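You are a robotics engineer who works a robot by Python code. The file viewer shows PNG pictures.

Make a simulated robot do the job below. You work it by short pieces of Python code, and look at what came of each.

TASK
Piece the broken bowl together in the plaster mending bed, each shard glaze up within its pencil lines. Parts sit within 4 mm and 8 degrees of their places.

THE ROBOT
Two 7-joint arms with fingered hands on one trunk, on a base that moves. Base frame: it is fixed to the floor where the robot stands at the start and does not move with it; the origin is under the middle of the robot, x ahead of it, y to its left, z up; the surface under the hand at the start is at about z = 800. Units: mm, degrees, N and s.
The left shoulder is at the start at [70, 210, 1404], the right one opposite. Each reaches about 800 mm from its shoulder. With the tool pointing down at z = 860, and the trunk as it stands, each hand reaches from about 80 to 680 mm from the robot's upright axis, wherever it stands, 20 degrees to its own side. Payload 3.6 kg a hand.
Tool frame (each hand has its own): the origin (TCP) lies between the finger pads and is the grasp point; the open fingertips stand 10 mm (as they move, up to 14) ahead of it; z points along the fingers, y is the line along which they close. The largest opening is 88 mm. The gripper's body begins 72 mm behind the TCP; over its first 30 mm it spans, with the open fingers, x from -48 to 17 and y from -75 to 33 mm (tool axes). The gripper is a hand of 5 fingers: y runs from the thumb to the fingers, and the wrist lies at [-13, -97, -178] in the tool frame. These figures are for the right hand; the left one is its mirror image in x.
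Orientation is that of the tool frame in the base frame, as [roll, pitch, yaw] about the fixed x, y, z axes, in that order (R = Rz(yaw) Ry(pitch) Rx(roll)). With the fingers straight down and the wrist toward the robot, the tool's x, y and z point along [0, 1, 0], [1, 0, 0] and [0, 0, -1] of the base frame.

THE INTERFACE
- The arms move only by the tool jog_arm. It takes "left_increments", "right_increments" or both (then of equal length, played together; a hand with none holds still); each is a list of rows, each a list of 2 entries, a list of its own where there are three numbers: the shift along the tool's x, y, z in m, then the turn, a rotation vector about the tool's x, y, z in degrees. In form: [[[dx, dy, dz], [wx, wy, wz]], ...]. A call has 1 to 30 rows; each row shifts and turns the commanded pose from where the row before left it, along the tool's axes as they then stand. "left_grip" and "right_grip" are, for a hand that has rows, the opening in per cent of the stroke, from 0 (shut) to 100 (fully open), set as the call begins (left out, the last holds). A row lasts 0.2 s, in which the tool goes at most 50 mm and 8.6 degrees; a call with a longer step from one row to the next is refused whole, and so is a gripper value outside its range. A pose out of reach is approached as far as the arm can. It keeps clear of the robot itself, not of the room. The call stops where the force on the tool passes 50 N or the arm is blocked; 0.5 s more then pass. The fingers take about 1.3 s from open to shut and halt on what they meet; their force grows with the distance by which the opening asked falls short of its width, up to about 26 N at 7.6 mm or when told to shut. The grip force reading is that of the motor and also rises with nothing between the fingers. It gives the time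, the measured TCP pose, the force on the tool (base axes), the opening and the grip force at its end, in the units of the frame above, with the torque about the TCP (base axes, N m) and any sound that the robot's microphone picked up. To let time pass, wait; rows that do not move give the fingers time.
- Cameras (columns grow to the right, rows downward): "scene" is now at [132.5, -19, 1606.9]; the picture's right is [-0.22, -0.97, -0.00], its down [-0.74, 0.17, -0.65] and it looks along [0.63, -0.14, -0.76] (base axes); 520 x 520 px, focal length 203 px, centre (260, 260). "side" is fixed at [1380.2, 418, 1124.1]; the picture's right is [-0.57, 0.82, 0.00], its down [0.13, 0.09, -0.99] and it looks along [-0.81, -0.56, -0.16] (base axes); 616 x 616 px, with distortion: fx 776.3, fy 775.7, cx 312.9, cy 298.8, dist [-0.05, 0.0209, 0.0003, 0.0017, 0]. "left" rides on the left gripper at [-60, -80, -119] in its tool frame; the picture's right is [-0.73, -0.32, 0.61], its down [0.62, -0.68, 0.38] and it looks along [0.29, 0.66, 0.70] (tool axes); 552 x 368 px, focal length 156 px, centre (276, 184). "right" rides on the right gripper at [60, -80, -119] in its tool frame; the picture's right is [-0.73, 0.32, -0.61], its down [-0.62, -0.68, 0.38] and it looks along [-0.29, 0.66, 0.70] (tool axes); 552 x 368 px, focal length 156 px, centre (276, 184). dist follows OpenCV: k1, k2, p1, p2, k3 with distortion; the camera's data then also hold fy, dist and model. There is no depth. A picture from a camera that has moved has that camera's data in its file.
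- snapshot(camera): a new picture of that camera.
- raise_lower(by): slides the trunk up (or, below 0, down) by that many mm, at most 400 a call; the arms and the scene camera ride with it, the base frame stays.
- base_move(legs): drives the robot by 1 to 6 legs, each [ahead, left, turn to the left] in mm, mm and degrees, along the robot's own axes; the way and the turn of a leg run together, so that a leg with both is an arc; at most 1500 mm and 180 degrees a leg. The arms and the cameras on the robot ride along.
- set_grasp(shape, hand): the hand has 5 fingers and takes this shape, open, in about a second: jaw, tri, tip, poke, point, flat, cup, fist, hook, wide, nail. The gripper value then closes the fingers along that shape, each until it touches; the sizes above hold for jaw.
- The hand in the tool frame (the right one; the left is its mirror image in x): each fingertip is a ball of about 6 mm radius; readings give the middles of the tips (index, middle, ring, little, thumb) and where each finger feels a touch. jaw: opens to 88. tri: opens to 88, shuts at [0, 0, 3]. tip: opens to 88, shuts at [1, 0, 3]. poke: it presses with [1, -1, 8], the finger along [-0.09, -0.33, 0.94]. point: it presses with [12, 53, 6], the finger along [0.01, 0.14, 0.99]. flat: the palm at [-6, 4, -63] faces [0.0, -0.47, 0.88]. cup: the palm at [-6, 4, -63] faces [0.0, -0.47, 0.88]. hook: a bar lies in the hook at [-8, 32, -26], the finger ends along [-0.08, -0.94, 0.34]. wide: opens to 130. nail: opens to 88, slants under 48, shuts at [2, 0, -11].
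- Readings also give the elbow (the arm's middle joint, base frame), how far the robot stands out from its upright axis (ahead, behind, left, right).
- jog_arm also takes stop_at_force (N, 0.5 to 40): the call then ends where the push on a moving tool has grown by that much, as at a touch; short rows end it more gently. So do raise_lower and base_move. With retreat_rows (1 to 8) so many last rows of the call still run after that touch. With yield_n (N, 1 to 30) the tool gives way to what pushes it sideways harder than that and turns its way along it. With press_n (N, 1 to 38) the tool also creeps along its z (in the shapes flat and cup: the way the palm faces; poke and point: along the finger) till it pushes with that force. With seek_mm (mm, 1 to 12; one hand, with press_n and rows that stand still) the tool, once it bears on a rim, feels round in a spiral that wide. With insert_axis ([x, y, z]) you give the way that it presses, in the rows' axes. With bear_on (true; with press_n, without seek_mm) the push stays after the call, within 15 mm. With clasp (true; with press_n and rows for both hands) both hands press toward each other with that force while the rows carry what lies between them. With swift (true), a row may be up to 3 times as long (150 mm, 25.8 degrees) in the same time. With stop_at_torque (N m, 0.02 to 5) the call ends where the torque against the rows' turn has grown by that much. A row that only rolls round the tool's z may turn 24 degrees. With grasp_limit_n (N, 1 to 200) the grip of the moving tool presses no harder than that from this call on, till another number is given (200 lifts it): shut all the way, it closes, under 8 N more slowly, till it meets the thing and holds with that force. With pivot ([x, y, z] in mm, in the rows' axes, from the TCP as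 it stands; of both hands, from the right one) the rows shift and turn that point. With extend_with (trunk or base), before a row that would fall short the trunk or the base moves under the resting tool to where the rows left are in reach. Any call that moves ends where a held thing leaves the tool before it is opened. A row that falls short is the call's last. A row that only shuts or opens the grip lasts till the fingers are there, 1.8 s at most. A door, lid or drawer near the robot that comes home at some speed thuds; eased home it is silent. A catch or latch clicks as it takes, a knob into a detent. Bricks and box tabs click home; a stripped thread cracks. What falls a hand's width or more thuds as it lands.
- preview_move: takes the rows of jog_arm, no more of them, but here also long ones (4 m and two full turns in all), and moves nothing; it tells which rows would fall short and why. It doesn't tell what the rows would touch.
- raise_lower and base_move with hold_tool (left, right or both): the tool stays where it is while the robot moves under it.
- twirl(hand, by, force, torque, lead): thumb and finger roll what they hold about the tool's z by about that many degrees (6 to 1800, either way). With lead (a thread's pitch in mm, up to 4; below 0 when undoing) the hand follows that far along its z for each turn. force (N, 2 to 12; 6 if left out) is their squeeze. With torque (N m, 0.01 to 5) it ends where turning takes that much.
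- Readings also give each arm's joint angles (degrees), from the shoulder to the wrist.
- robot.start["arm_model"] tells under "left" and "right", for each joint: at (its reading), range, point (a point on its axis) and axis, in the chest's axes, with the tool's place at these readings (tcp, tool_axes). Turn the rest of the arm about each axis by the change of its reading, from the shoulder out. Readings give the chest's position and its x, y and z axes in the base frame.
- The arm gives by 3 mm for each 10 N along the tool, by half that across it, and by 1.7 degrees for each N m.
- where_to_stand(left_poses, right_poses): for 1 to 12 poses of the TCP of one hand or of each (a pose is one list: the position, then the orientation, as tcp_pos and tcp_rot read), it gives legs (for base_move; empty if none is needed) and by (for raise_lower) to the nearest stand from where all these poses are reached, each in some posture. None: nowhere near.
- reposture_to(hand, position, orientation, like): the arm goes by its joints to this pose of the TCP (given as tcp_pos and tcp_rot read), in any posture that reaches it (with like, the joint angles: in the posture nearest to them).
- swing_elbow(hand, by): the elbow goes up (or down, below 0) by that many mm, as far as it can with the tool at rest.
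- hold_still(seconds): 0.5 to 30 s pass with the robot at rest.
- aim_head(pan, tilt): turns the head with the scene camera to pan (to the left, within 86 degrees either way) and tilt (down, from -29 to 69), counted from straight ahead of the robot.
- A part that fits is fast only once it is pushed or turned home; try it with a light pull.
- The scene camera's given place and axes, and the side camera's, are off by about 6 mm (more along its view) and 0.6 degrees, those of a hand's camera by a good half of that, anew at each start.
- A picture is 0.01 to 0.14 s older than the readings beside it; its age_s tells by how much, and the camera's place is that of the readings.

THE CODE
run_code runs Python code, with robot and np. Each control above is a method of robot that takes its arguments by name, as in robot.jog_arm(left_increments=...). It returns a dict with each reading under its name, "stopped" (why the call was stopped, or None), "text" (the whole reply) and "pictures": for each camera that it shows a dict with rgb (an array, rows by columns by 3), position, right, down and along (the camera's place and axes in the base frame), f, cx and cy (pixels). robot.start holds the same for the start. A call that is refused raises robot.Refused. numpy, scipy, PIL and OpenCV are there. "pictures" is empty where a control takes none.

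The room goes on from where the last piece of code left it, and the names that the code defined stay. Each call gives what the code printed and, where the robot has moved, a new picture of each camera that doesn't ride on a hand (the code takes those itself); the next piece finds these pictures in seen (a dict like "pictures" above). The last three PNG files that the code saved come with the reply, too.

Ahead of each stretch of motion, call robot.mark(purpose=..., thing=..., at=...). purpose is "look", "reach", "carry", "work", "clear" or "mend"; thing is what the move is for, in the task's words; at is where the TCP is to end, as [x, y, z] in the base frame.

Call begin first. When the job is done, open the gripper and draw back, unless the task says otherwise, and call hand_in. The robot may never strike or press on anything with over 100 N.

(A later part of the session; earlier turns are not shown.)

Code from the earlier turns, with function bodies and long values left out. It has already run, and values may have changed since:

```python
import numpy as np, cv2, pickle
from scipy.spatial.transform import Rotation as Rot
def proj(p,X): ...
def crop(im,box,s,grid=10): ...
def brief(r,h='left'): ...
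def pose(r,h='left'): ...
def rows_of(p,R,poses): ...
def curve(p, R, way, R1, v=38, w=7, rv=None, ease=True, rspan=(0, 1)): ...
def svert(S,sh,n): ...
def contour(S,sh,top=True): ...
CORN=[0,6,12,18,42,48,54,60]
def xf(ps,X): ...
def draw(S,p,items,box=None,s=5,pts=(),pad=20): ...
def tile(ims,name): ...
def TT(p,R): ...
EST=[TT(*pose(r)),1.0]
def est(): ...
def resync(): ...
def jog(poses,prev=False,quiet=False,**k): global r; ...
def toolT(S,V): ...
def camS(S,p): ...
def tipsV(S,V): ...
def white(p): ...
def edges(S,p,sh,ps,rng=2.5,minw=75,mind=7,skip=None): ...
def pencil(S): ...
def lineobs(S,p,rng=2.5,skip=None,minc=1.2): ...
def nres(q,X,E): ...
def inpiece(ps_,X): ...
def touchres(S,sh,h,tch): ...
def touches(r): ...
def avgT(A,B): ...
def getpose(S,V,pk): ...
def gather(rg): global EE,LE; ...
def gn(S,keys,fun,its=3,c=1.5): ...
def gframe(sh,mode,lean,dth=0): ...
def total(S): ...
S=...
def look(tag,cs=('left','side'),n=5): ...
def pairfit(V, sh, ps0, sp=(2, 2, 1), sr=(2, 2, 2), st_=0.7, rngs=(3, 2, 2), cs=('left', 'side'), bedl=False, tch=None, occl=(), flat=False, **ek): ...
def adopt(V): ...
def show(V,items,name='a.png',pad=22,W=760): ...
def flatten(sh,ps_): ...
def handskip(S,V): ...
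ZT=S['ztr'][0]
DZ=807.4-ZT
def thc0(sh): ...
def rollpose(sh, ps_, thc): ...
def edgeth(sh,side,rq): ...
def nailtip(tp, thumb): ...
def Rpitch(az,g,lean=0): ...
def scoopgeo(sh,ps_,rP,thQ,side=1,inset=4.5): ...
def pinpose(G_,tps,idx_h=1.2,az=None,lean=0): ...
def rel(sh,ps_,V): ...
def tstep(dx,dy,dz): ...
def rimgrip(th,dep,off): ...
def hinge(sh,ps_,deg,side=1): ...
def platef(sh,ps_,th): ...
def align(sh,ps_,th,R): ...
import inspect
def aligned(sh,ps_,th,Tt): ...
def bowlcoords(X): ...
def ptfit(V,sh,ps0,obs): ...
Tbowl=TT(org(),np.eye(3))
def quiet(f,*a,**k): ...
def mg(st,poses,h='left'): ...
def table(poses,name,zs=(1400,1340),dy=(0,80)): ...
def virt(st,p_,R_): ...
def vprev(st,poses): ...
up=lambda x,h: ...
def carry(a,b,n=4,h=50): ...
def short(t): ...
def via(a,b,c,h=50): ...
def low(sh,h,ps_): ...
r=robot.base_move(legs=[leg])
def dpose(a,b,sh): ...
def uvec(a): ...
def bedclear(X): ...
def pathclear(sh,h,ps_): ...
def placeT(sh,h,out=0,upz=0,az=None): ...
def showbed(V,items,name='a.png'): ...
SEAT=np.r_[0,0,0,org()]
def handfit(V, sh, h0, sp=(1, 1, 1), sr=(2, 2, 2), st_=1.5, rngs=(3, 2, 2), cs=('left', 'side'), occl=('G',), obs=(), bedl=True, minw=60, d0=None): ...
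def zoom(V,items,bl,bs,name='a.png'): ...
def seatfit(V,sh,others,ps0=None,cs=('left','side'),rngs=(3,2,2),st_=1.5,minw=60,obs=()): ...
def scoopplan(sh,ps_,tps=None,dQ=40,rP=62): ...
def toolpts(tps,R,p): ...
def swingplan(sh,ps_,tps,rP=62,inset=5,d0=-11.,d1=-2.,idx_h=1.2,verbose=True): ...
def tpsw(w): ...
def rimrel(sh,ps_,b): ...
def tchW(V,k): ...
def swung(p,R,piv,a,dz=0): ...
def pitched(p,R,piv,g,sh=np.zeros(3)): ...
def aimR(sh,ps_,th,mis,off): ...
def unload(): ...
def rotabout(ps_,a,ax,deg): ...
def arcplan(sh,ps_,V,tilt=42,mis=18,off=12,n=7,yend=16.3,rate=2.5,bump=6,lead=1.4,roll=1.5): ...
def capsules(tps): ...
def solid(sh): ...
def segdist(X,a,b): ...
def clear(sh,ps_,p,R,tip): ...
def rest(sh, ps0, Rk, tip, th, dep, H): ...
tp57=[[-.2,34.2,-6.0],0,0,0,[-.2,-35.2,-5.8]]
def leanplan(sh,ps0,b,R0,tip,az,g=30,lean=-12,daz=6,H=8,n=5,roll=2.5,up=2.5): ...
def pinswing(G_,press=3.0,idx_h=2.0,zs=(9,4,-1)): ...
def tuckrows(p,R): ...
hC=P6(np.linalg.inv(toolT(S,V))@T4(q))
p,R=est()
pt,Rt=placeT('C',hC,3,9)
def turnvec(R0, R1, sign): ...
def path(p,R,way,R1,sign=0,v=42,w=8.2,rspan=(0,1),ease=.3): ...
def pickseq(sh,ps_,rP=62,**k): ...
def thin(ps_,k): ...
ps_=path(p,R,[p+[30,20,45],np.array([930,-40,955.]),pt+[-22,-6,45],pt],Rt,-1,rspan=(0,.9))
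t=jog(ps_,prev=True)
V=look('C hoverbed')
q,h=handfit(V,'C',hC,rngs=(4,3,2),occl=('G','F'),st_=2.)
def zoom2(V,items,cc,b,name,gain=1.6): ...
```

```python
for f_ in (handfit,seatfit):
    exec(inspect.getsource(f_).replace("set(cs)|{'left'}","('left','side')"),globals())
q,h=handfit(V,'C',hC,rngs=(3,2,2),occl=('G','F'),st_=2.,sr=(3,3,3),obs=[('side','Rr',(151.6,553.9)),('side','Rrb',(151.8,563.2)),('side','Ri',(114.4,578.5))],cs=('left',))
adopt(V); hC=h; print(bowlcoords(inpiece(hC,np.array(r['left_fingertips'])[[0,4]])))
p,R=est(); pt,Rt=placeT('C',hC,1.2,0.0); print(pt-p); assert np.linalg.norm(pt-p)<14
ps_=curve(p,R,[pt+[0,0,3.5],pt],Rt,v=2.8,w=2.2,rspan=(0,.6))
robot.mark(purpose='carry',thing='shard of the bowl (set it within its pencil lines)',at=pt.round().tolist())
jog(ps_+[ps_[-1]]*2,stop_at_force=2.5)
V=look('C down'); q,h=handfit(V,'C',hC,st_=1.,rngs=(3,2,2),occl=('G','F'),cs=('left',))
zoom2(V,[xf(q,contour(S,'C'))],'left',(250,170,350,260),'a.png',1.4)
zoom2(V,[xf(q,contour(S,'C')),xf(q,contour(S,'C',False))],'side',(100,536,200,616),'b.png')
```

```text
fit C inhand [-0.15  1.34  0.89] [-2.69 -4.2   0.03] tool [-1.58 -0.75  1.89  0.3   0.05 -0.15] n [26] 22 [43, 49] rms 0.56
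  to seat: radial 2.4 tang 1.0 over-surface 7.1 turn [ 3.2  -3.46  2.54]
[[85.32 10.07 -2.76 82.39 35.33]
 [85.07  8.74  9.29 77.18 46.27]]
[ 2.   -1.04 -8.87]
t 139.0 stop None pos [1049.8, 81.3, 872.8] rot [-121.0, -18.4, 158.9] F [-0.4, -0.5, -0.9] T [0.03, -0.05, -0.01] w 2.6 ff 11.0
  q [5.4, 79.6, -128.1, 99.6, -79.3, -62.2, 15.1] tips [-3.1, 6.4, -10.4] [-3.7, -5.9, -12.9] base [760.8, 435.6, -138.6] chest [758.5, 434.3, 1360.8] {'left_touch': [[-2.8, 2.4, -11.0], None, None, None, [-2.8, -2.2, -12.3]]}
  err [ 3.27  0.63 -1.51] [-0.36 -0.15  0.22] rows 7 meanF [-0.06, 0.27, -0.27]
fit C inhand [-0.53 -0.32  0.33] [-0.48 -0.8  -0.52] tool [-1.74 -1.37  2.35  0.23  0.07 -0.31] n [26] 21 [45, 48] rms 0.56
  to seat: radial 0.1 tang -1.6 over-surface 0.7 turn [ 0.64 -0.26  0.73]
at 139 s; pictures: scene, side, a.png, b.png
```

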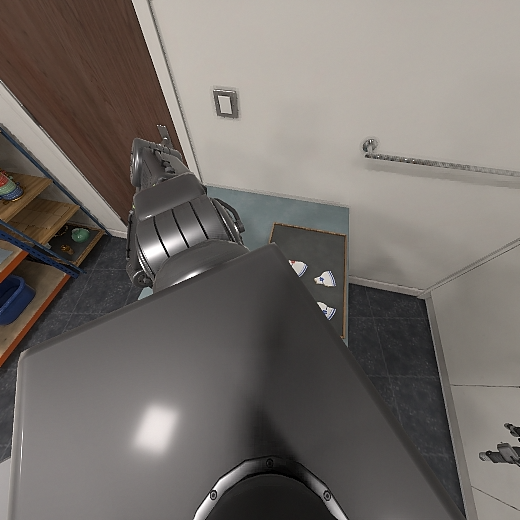

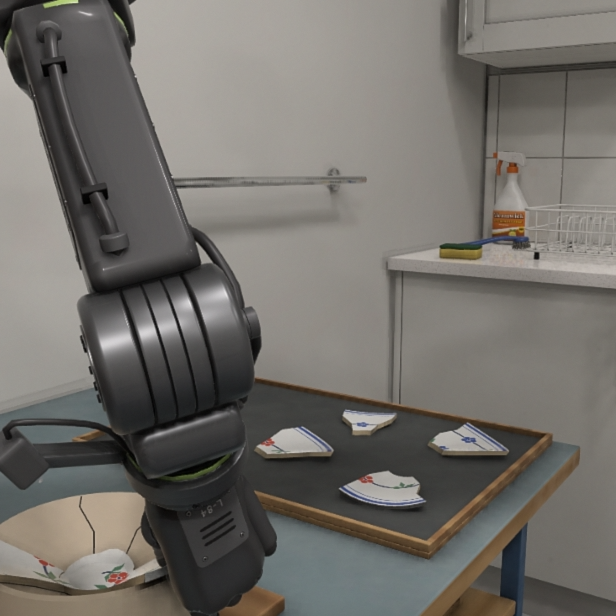

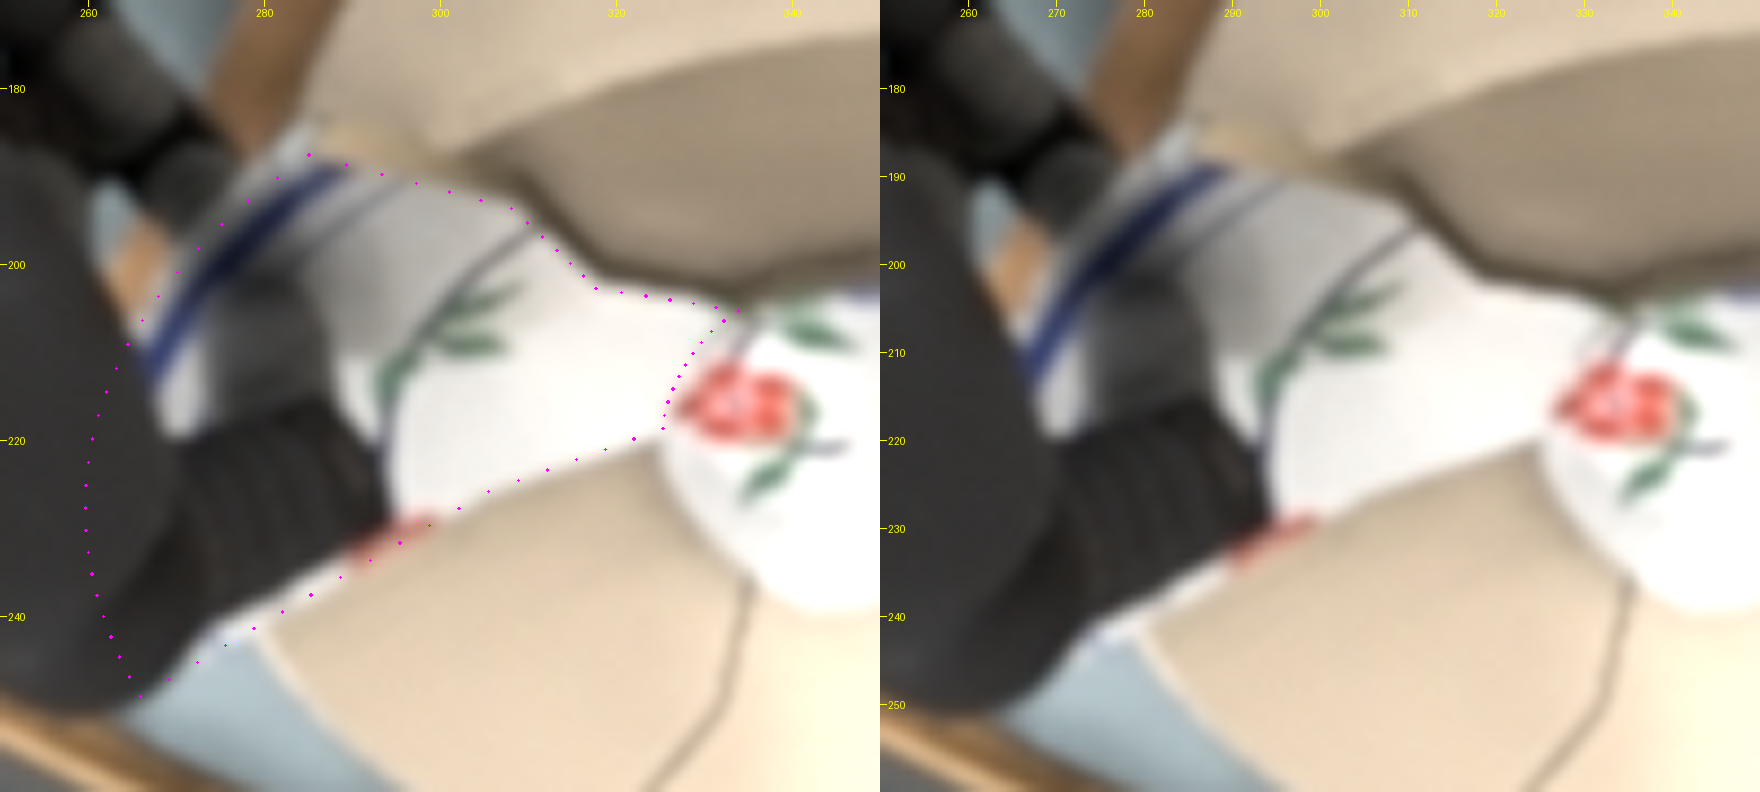

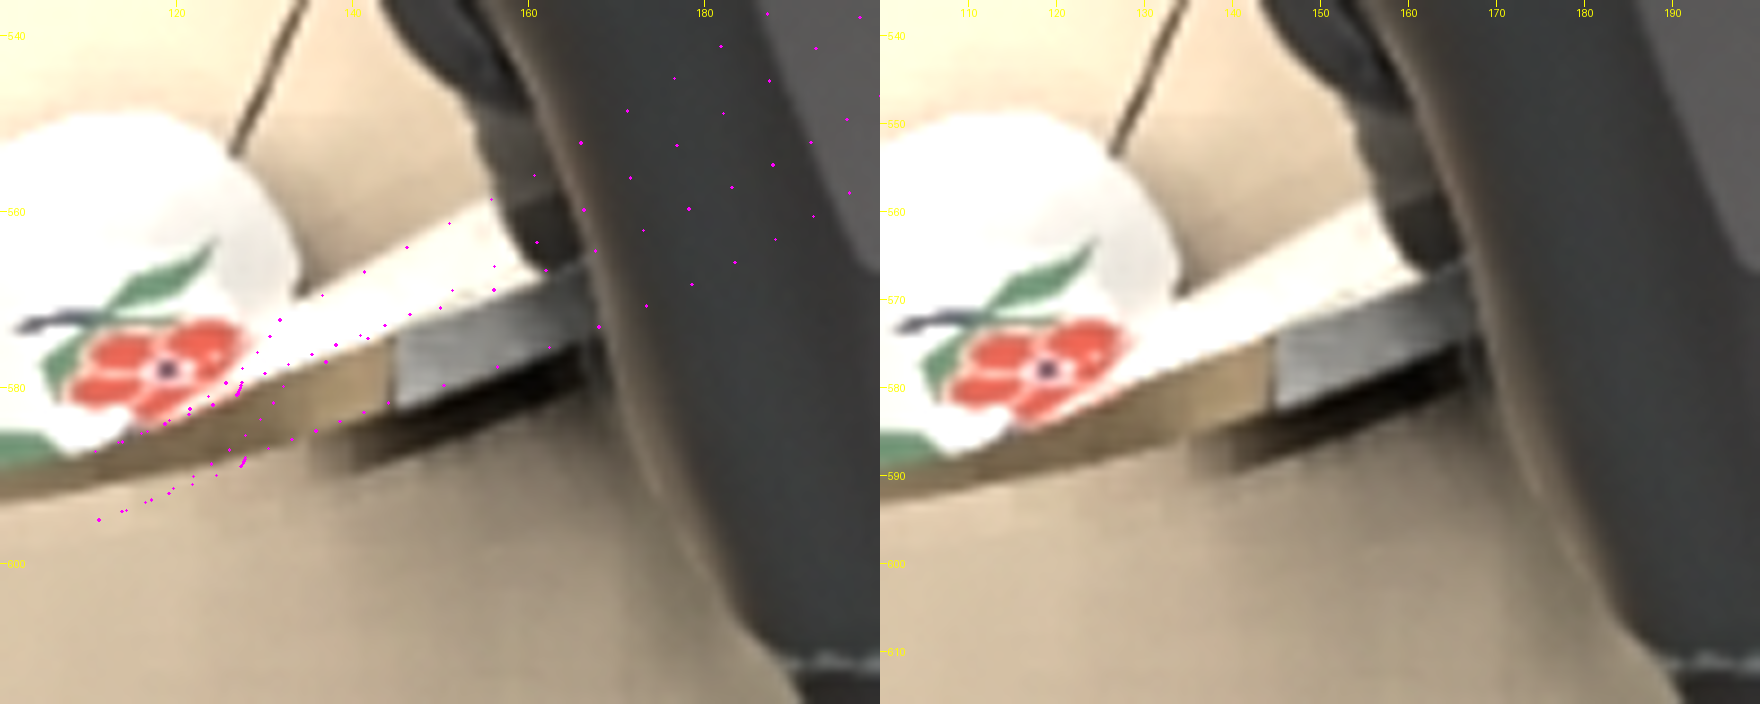

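```python
print('seated corner px',proj(camS(S,V['side']),xf(SEAT,np.array([svert(S,'C','Rr'),svert(S,'C','Rrb')]))))
q,h=handfit(V,'C',hC,st_=3.,rngs=(3,2,2),occl=('G','F'),cs=('left',),obs=[('side','Rr',(144.9,573.4)),('side','Rrb',(145.1,582.6))])
def jog(poses,prev=False,quiet=False,**k):
    global r
    p,R=est(); rows=rows_of(p,R,poses)
    if prev: return robot.preview_move(left_increments=rows)['text']
    p0m,_=pose(r); r=robot.jog_arm(left_increments=rows,**k); brief(r)
    pm,Rm=pose(r); pe,Re=poses[-1]; e=pm-pe; w=Rot.from_matrix(Rm@Re.T).as_rotvec()
    print('  err',e,np.degrees(w),'rows',len(rows),'meanF',r.get('left_mean force'))
    if r['stopped'] or np.linalg.norm(e)>5 or 'press_n' in k: resync()
    else:
        v=EST[1]+(np.linalg.norm(pe-p)/80)**2; g=v/(v+1); EST[0]=TT(pe+g*e,Rot.from_rotvec(g*w).as_matrix()@Re); EST[1]=v*(1-g)
    return r
adopt(V); hC=h; p,R=est(); pt,Rt=placeT('C',hC,0.5,-0.8); print(pt-p); assert np.linalg.norm(pt-p)<4
robot.mark(purpose='carry',thing='shard of the bowl (set it within its pencil lines)',at=pt.round().tolist())
jog([((p+pt)/2*[1,1,0]+[0,0,p[2]],Rt),(pt,Rt),(pt,Rt),(pt,Rt)],stop_at_force=2.5)
V=look('C down2'); q,h=handfit(V,'C',hC,st_=1.5,rngs=(3,2,2),occl=('G','F'),cs=('left',))
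zoom2(V,[xf(SEAT,contour(S,'C'))],'left',(250,170,350,260),'a.png',1.4)
zoom2(V,[xf(SEAT,contour(S,'C')),xf(SEAT,contour(S,'C',False))],'side',(100,536,200,616),'b.png')
```

```text
seated corner px [[144.52 573.74]
 [144.89 582.48]]
fit C inhand [-0.29  0.18  0.58] [ 0.01 -1.13 -0.45] tool [-1.76 -1.41  2.37  0.25  0.05 -0.32] n [26] 20 [45, 50] rms 0.52
  to seat: radial 0.1 tang -1.3 over-surface 0.4 turn [ 0.21 -0.35  1.12]
[-1.1   0.07 -1.02]
t 139.9 stop None pos [1048.1, 81.9, 871.9] rot [-120.2, -18.5, 157.3] F [0.4, 0.1, 0.5] T [0.04, -0.03, 0.02] w 2.6 ff 11.0
  q [5.3, 79.2, -128.1, 99.1, -80.0, -62.6, 14.4] tips [-3.1, 6.4, -10.4] [-3.7, -5.9, -12.9] base [760.8, 435.6, -138.6] chest [758.8, 434.5, 1360.8] {'left_touch': [[-3.3, 2.8, -11.2], None, None, None, [-2.1, -1.8, -12.0]]}
  err [ 1.56  1.42 -1.75] [-0.75 -0.08  0.02] rows 4 meanF [1.14, 0.46, 1.4]
fit C inhand [-0.35 -0.25  0.18] [ 0.17 -0.69  0.13] tool [-0.59  0.04  1.45  0.08  0.   -0.22] n [29] 21 [44, 50] rms 0.53
  to seat: radial 0.3 tang -0.2 over-surface 0.3 turn [-0.24 -0.46  0.35]
at 140 s; pictures: scene, side, a.png, b.png
```

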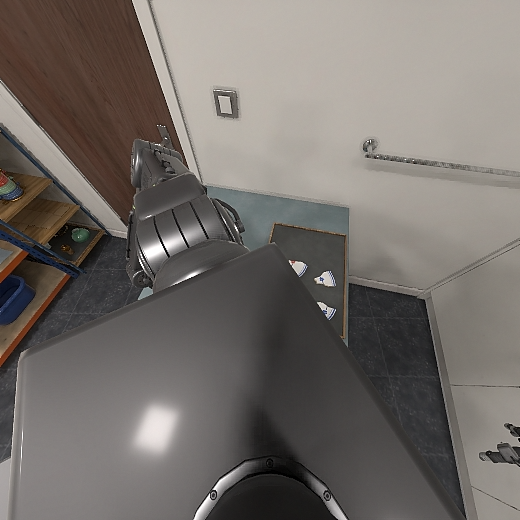

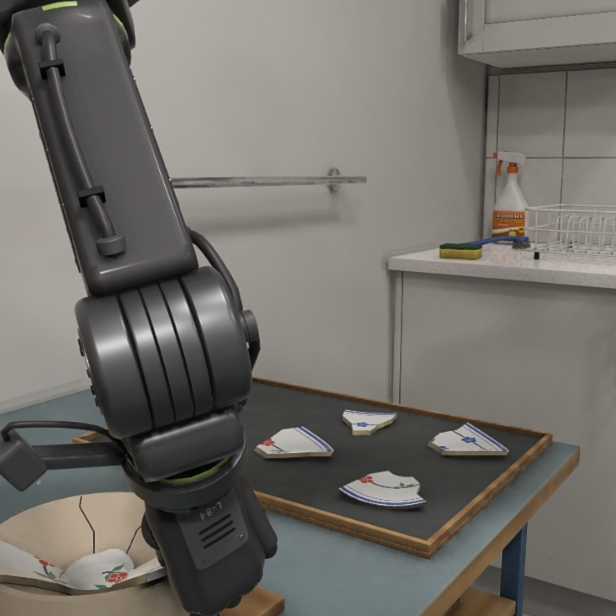

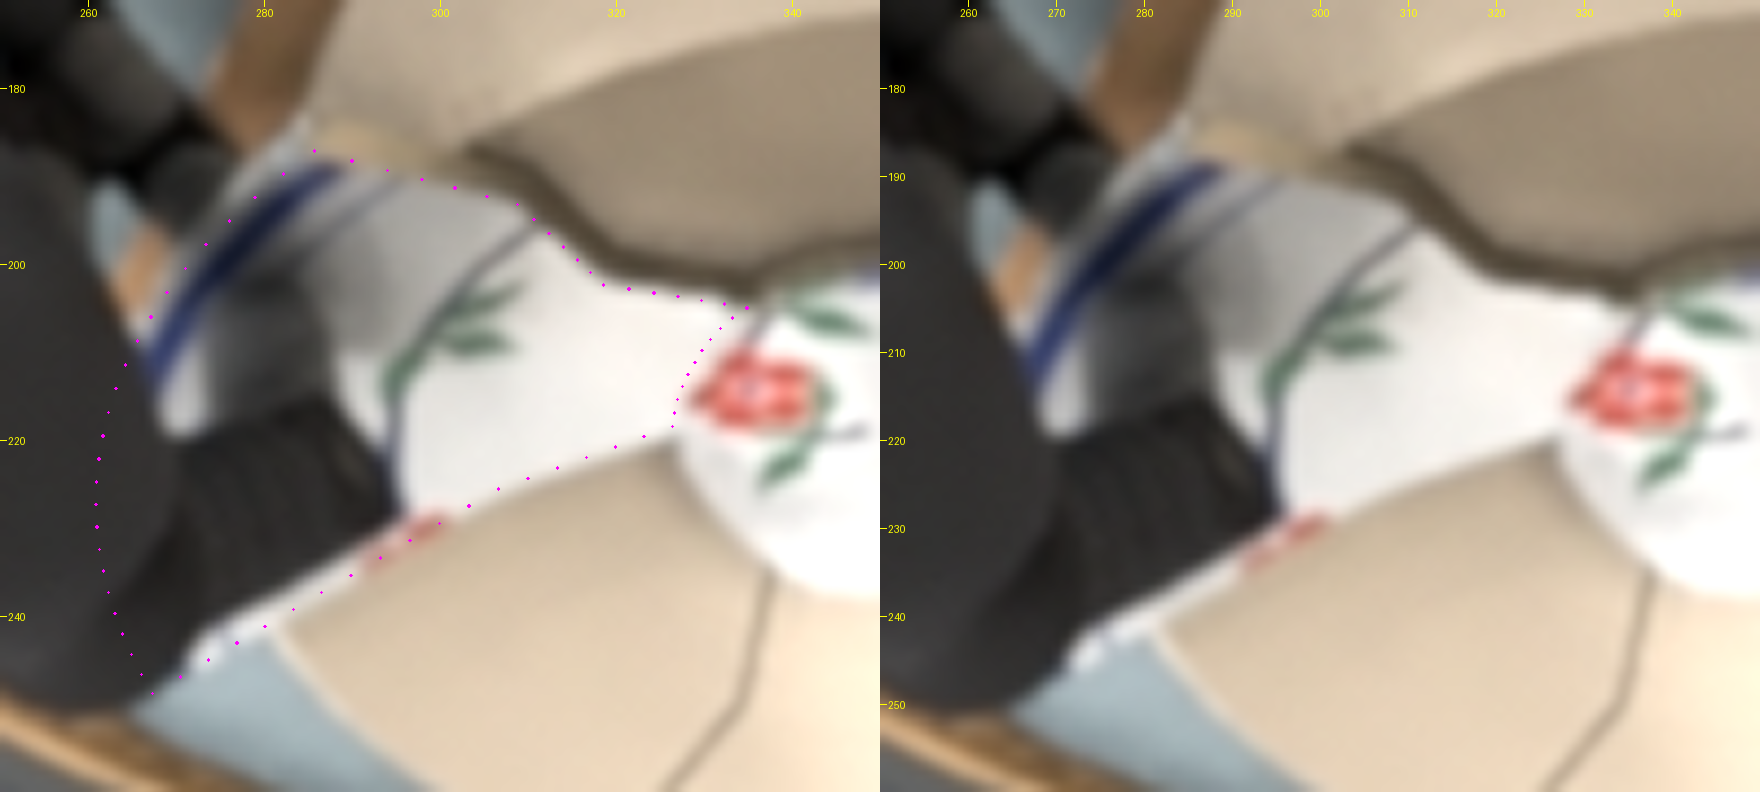

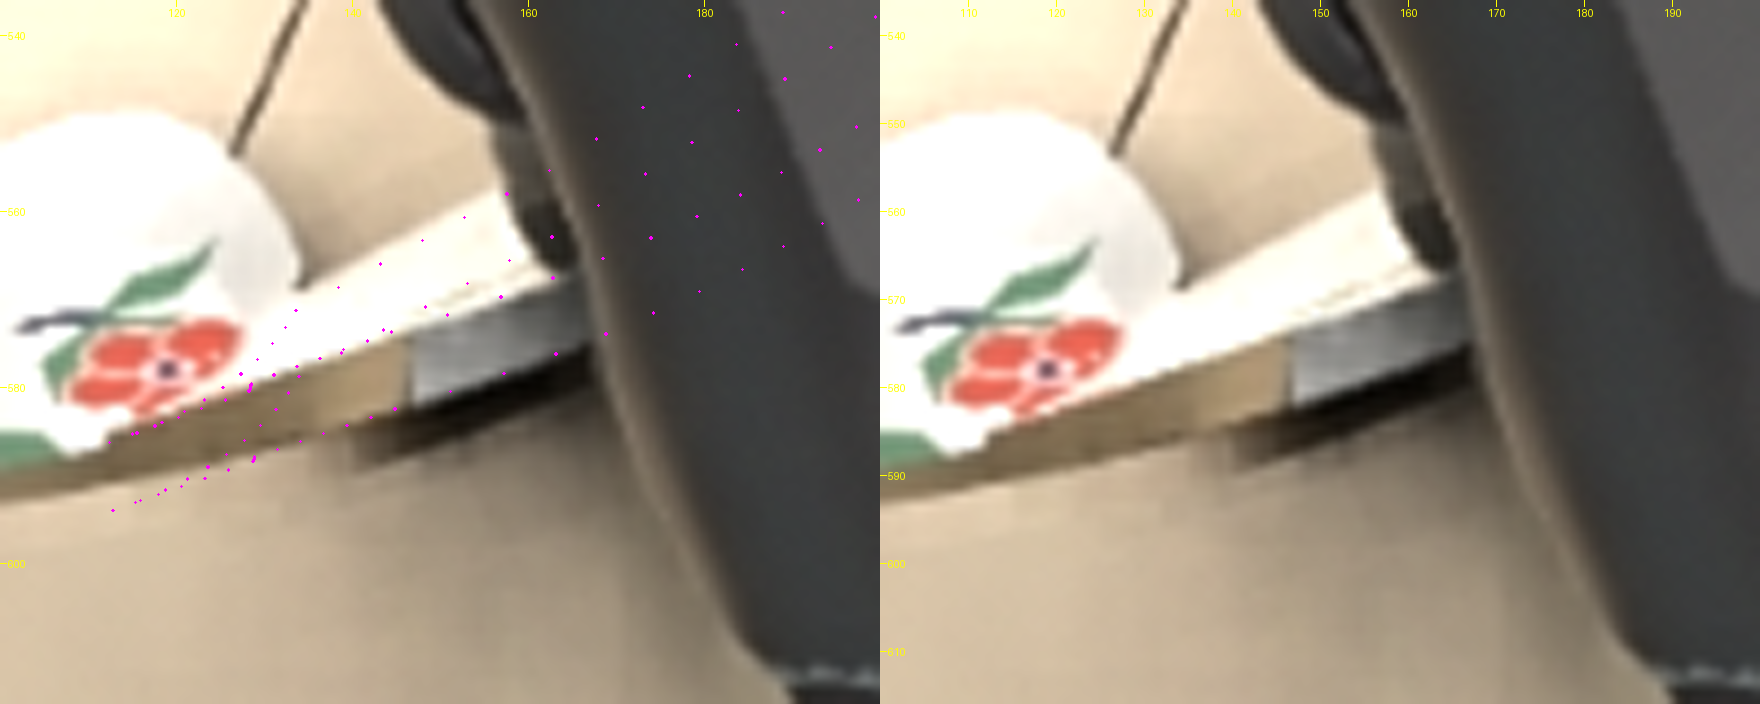

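```python
adopt(V); S['bC']=q.copy()
def release(sh,others,**k):
    global V
    p,R=est(); ret=[(p,R),(p,R)]+[(p+R@np.array([0,0,-d])+[0,0,u],R) for d,u in ((5,0),(15,0),(26,4),(33,14))]
    t=jog(ret,prev=True); assert t.startswith('every'),t
    robot.mark(purpose='clear',thing='shard of the bowl',at=ret[-1][0].round().tolist())
    jog(ret,left_grip=30,grasp_limit_n=200)
    V=look(sh+' released'); q=seatfit(V,sh,others,**k); showbed(V,[xf(q,contour(S,sh))]+[xf(S['b'+o],contour(S,o)) for o in others]); return q
q=release('C',('G','F'),cs=('left',))
```

```text
t 142.5 stop None pos [1063.1, 106.2, 902.4] rot [-120.2, -18.5, 157.3] F [-0.5, -0.5, -0.9] T [-0.01, -0.02, 0.0] w 26.4 ff 0.0
  q [-3.3, 81.7, -124.4, 102.9, -82.5, -67.2, 12.3] tips [-1.4, 18.2, -10.1] [-1.5, -19.1, -11.7] base [760.8, 435.6, -138.6] chest [760.2, 432.9, 1361.1] {}
  err [ 0.77  1.27 -2.35] [-0.69 -0.05  0.23] rows 6 meanF None
seat C tool [-0.62 -0.66  0.41  0.07 -0.01 -0.09] n [31] 17 [42, 50] rms 0.49 | radial 0.6 tang -0.1 over -0.1 turn [-0.01 -0.86  0.67]
at 142 s; pictures: scene, side, a.png
```

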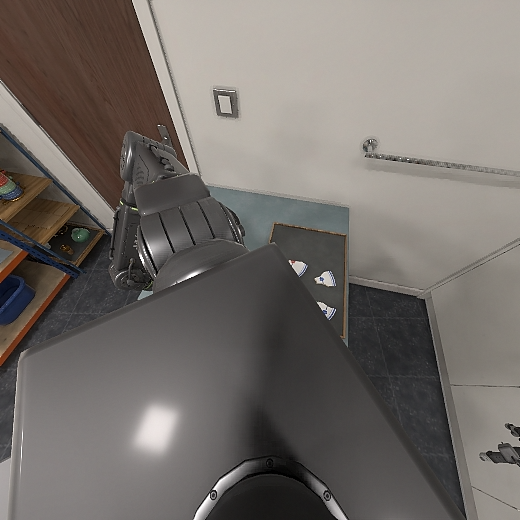

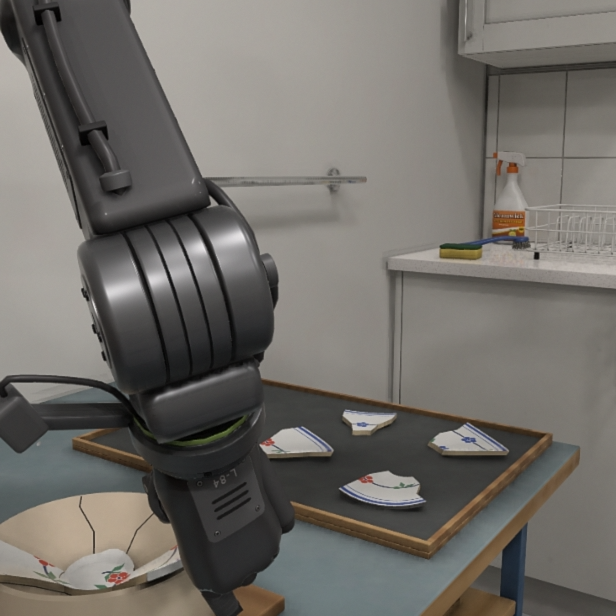

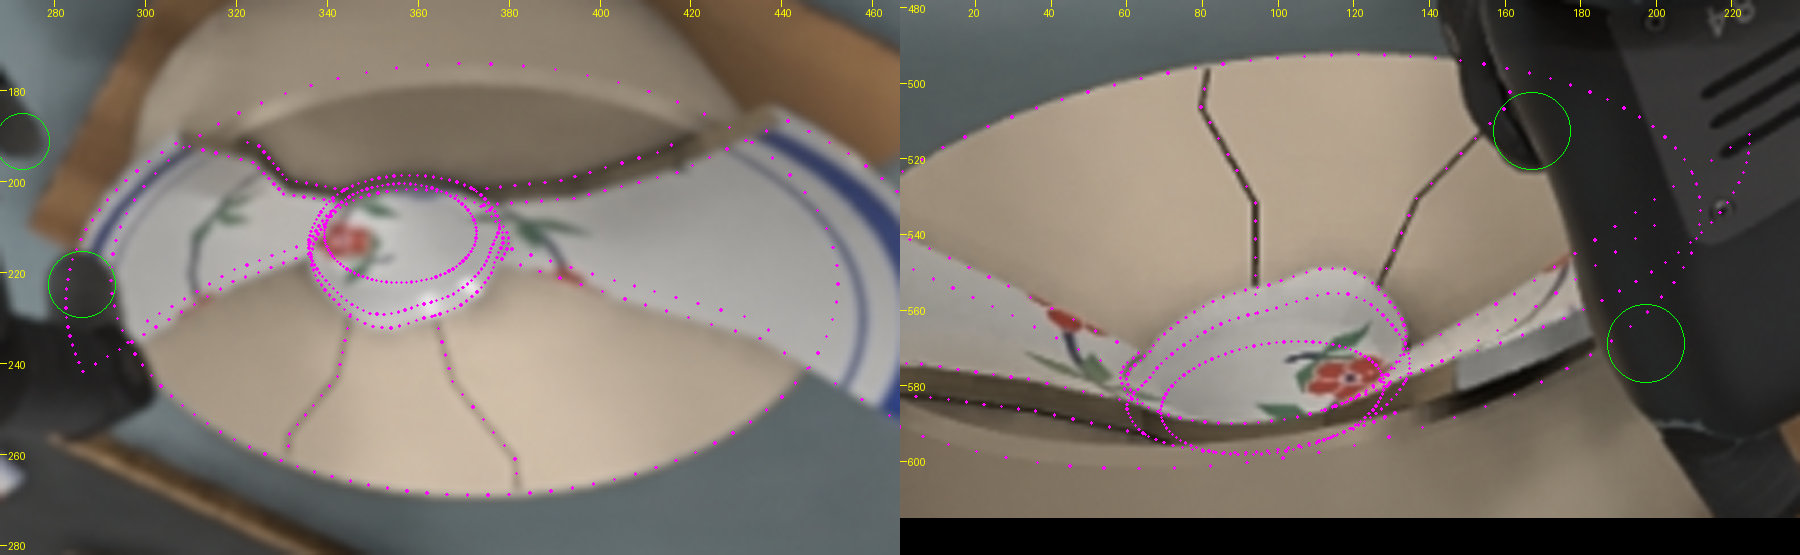

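```python
S['bC']=q.copy(); adopt(V); pickle.dump(S,open('S.pkl','wb'))
pD=S['pD']; GD=swingplan('D',pD,tp57,62,d1=-0.7); G_,sq=pickseq('D',pD); p1,R1,g=pinpose(GD,tp57,2.0,az=GD['az0']); ph=p1+[0,0,17]
p,R=est(); ps_=path(p,R,[np.array([980,122,925.]),np.array([700,105,895.]),ph+[12,0,16],ph],R1,0,v=46,rspan=(0,.9)); print(len(ps_),ph)
Tp=Tbowl@rimgrip(22,8.5,20); L=(Tp[:3,3]+[0,0,10],Tp[:3,:3]); back=thin(path(*sq[-1],[np.array([850,80,950.]),L[0]+[-20,0,45],L[0]],L[1],0),3)
print(short(jog(thin(ps_,2)+sq+back+[(L[0]+L[1]@[0,0,-28]-[0,0,10],L[1])],prev=True)))
t=jog(ps_,prev=True); assert t.startswith('every'),t
robot.mark(purpose='reach',thing='shard of the bowl',at=ph.round().tolist())
jog(ps_,left_grip=65)
V=look('D hover'); pD=pairfit(V,'D',pD,flat=True,st_=1.5,rngs=(4,3,2)); rel('D',pD,V); show(V,[xf(pD,contour(S,'D'))])
```

```text
thP 63.7 right corner 3.1 start az,depth,th,gap,ball [ 92.96 -11.    23.51  10.07   8.81] mid [84.81 -5.   18.94 12.51  8.81] end [79.31 -0.7  15.69 14.37  8.81]
17 [550.88  88.01 829.56]
row 20, 21 (row 20: joint 4 at its end; short by 22.0 mm and 3.0 degrees; another posture of the arm reaches the last pose; with extend_with the robot
t 146.4 stop None pos [552.4, 85.2, 830.4] rot [-177.2, 0.1, -176.9] F [0.2, -0.1, 0.7] T [0.01, -0.02, 0.0] w 57.1 ff 0.1
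  q [40.0, 32.9, -77.2, 74.0, 90.6, -65.2, -99.6] tips [0.9, 33.5, -5.5] [-0.2, -35.0, -6.6] base [760.8, 435.6, -138.6] chest [755.4, 433.7, 1359.7] {}
  err [ 1.52 -2.81  0.84] [-0.25 -0.11  0.14] rows 17 meanF None
fit D shift [ 0.05 -0.23  0.01] turn [ 0.13 -0.17 -0.59] tool [-0.64  0.27 -0.5  -0.    0.01  0.01] n [43, 59]  rms 0.46
index: th 24.9 depth -9.0 height 25.6 | thumb: th 76.0 depth 28.3 height 23.7 | low line 34.0 tilt 31.5 tips over tray [26.38 30.83]
at 146 s; pictures: scene, side, a.png
```

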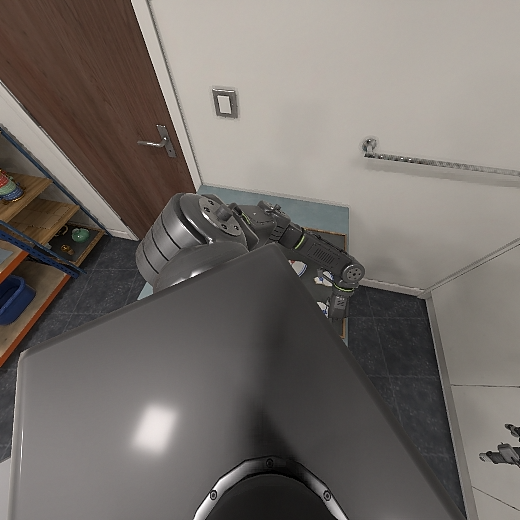

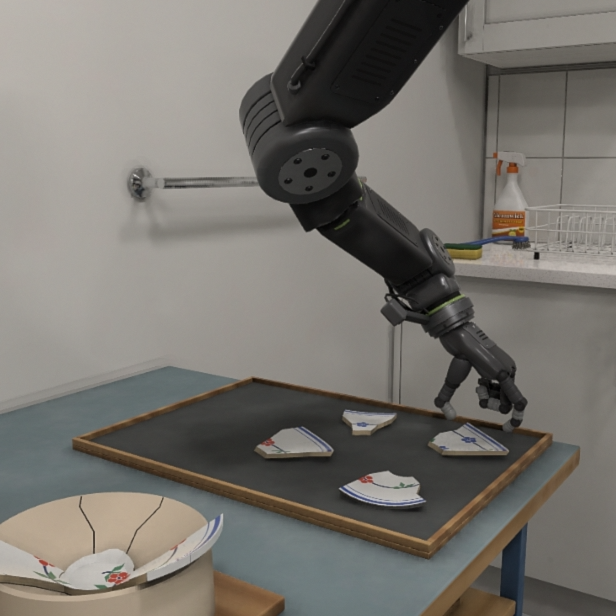

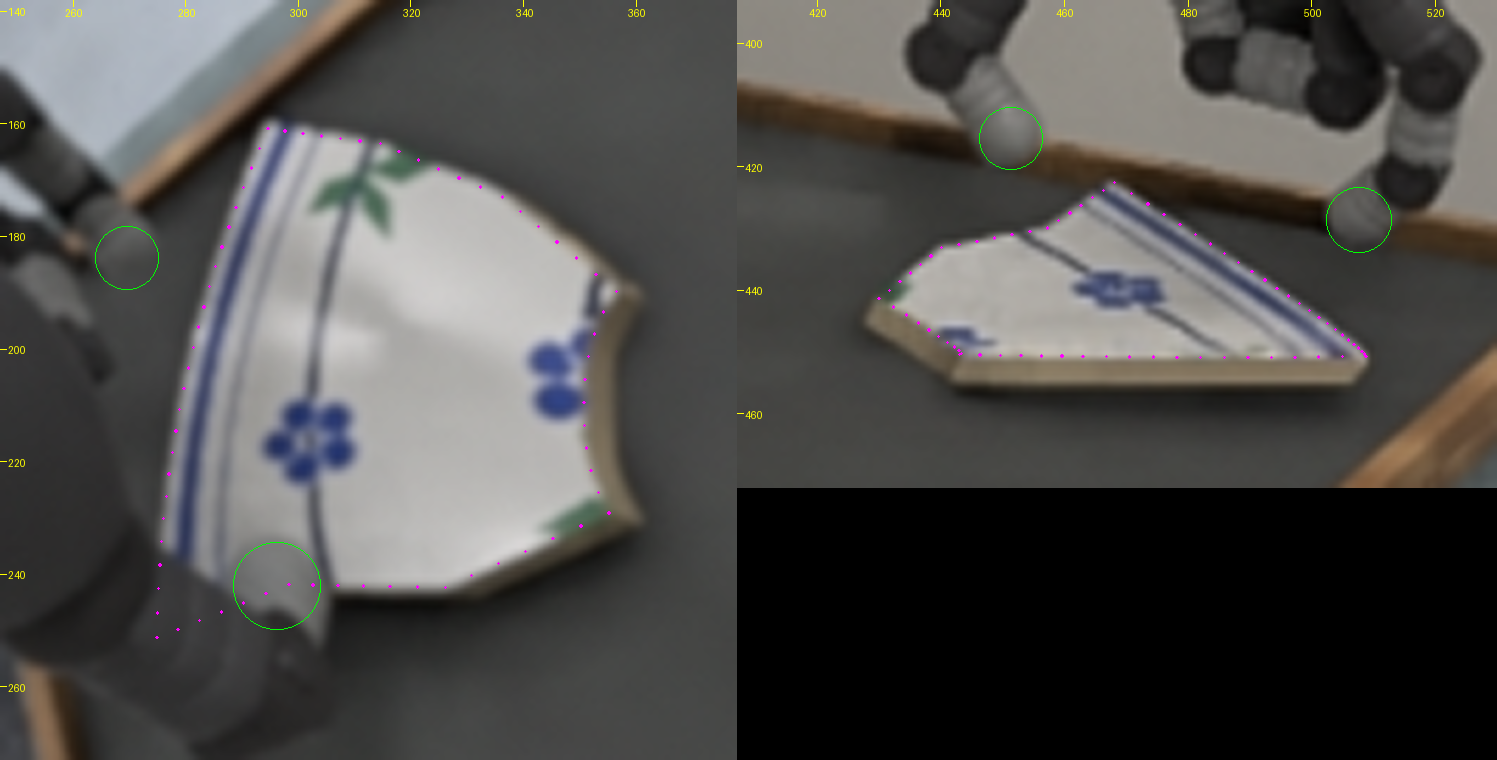

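```python
adopt(V); tp57=[[0,34.1,-5.7],0,0,0,[-.2,-35.1,-5.9]]
GD=swingplan('D',pD,tp57,62,inset=6.5,d1=-0.4); ps_=pinswing(GD,zs=(12,6,0)); assert jog(ps_,prev=True).startswith('every')
robot.mark(purpose='reach',thing='shard of the bowl (index under its rim)',at=ps_[-1][0].round().tolist())
jog(ps_,stop_at_force=7)
def state(tag,sh,ps0,sp=(2,2,1),sr=(3,3,3),rngs=(4,3,2)):
    global V
    V=look(tag); q=pairfit(V,sh,ps0,sp=sp,sr=sr,rngs=rngs); rel(sh,q,V); show(V,[xf(q,contour(S,sh))]); T=toolT(S,V)
    x=rimrel(sh,q,tipsV(S,V)[0]); print('depth,th,gap,ball',x,'clear',np.round(clear(sh,q,T[:3,3],T[:3,:3],np.array(r['left_fingertips'][0])),1),'mis,off',np.round(align(sh,q,x[1],T[:3,:3])),'corners',(xf(q,contour(S,sh,False))[:,2]-ZT)[CORN].round())
    for k in (0,1,4):
        if tchW(V,k) is not None: print(k,bowlcoords(inpiece(q,tchW(V,k)-[0,0,DZ])))
    return q
pD2=state('D swung','D',GD['pr'])
```

```text
thP 62.3 right corner 3.1 start az,depth,th,gap,ball [ 91.36 -11.    22.71   9.77   8.88] mid [83.16 -5.   17.92 12.3   8.88] end [77.28 -0.4  14.53 14.24  8.88]
t 148.2 stop stopped in row 6 (left hand): the force on the tool changed by as much as was asked; the commanded pose now lies on the row's line, as far along as the tool got pos [554.1, 90.5, 812.4] rot [-177.3, -0.2, -179.7] F [0.2, 1.6, 3.3] T [-0.1, -0.01, 0.02] w 57.1 ff 0.0
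  q [38.8, 30.3, -77.2, 69.6, 90.2, -65.5, -104.4] tips [0.9, 33.5, -5.5] [-0.2, -35.0, -6.6] base [760.8, 435.6, -138.6] chest [755.8, 433.9, 1359.6] {'left_touch': [None, None, None, None, [2.9, -33.2, 2.3]]}
  err [-6.08  2.77  2.72] [-0.53  0.26 13.03] rows 7 meanF None
fit D shift [ 1.11  1.18 -0.02] turn [-0.62 -0.19 -0.6 ] tool [-0.12  0.12 -0.31 -0.01  0.   -0.  ] n [30, 35]  rms 0.69
index: th 22.9 depth -10.8 height -1.4 | thumb: th 64.1 depth 29.9 height 12.8 | low line 59.3 tilt 32.1 tips over tray [ 8.81 13.1 ]
depth,th,gap,ball [-10.9   22.76   9.32   8.81] clear [ 4.4 12.1] mis,off [72. 49.] corners [ 8. 15. 19. 21.  1.  0.  1.  1.]
4 [[63.36 26.47  3.91 64.94 32.38]]
at 148 s; pictures: scene, side, a.png
```

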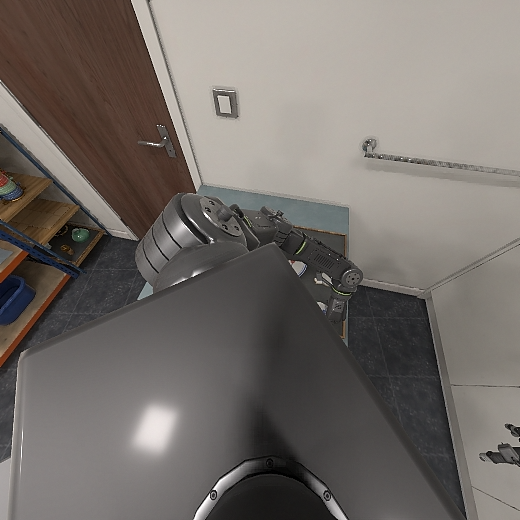

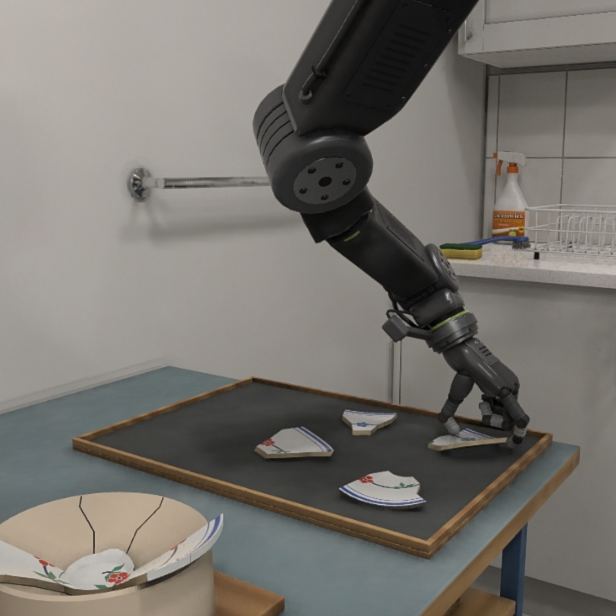

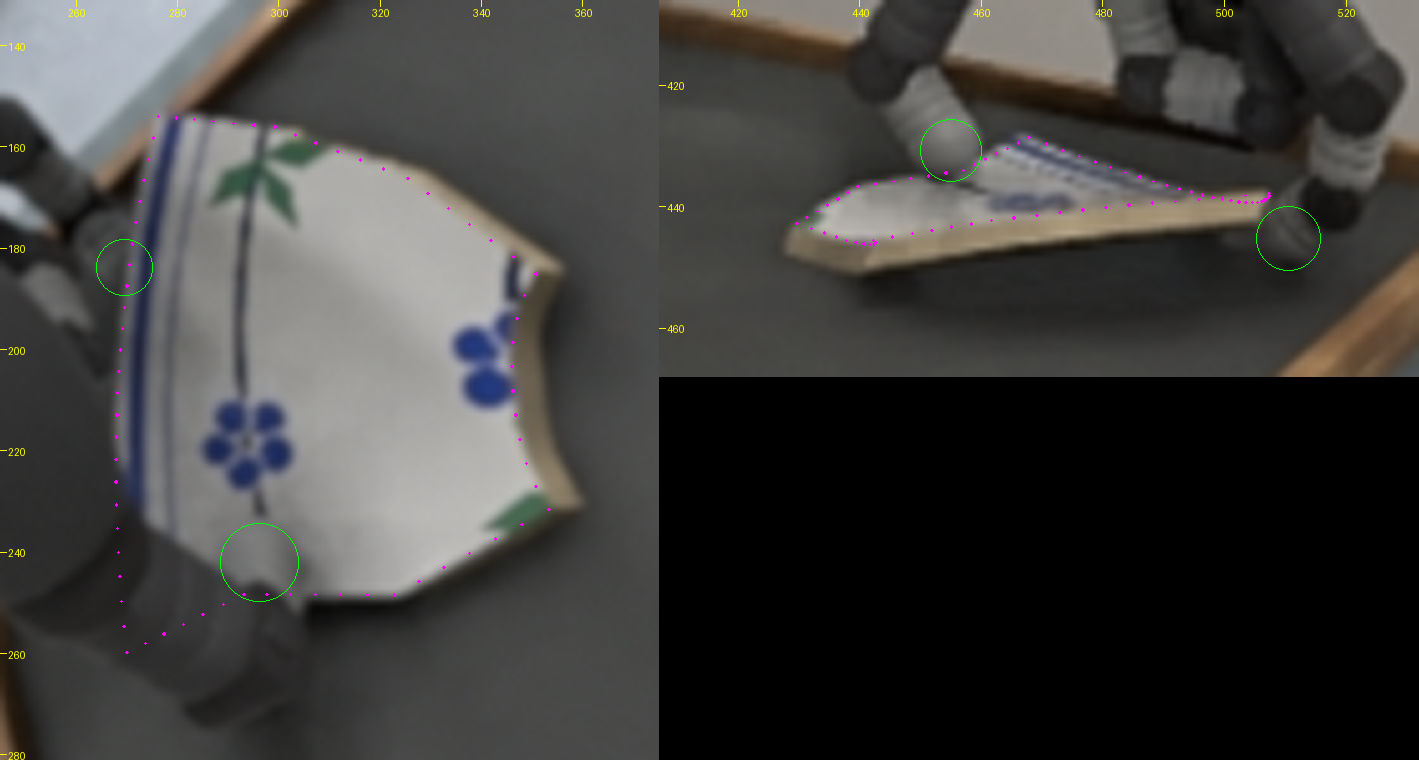

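```python
adopt(V); p,R=est(); piv=p+R@np.array([3.2,-33.7,1.0]); tip=np.array([.3,34,-5.6])
def swing2(a,g,dz):
    x=pitched(p,R,piv,g); return swung(*x,piv,a,dz)
for a in (-12,-13,-14,-15):
    x=swing2(a,1.2,0); print(a,rimrel('D',pD2,x[0]+x[1]@tip))
ps_=[swing2(-4,.8,-.1),swing2(-9.5,1.2,-.2),swing2(-13.8,1.2,-.2)]
robot.mark(purpose='reach',thing='shard of the bowl (index under its rim)',at=ps_[-1][0].round().tolist())
jog(ps_); pD2=state('D swung2','D',pD2)
```

```text
-12 [-1.31 15.51 13.2   7.46]
-13 [-0.46 15.11 13.44  7.46]
-14 [ 0.49 14.3  13.91  7.46]
-15 [ 1.27 13.9  14.14  7.46]
t 149.3 stop None pos [561.8, 89.3, 812.0] rot [-176.3, -0.5, 166.6] F [1.0, 0.9, 3.9] T [-0.12, 0.03, 0.05] w 57.2 ff 0.0
  q [40.6, 28.6, -79.8, 68.5, 88.0, -71.0, -113.7] tips [-0.3, 35.5, -5.0] [-0.2, -35.0, -6.6] base [760.8, 435.6, -138.6] chest [755.7, 434.1, 1359.7] {'left_touch': [[-0.7, 32.5, -11.7], None, None, None, [3.4, -34.1, 2.5]]}
  err [ 0.33 -0.01  0.63] [0.23 0.23 0.1 ] rows 3 meanF None
fit D shift [ 0.42 -0.47  0.  ] turn [-0.05  0.03 -0.83] tool [-0.15  0.42 -0.1   0.    0.   -0.  ] n [22, 36]  rms 0.58
index: th 15.8 depth -0.9 height -7.0 | thumb: th 64.3 depth 29.3 height 12.6 | low line 59.2 tilt 32.1 tips over tray [ 6.6  12.91]
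depth,th,gap,ball [-1.85 14.3  13.87  6.6 ] clear [0.7 4.6] mis,off [66. 53.] corners [ 8. 15. 19. 21.  1.  0.  1.  1.]
0 [[15.09  0.31  0.11 89.19 42.9 ]]
4 [[63.84 25.61  3.51 65.88 32.48]]
at 149 s; pictures: scene, side, a.png
```

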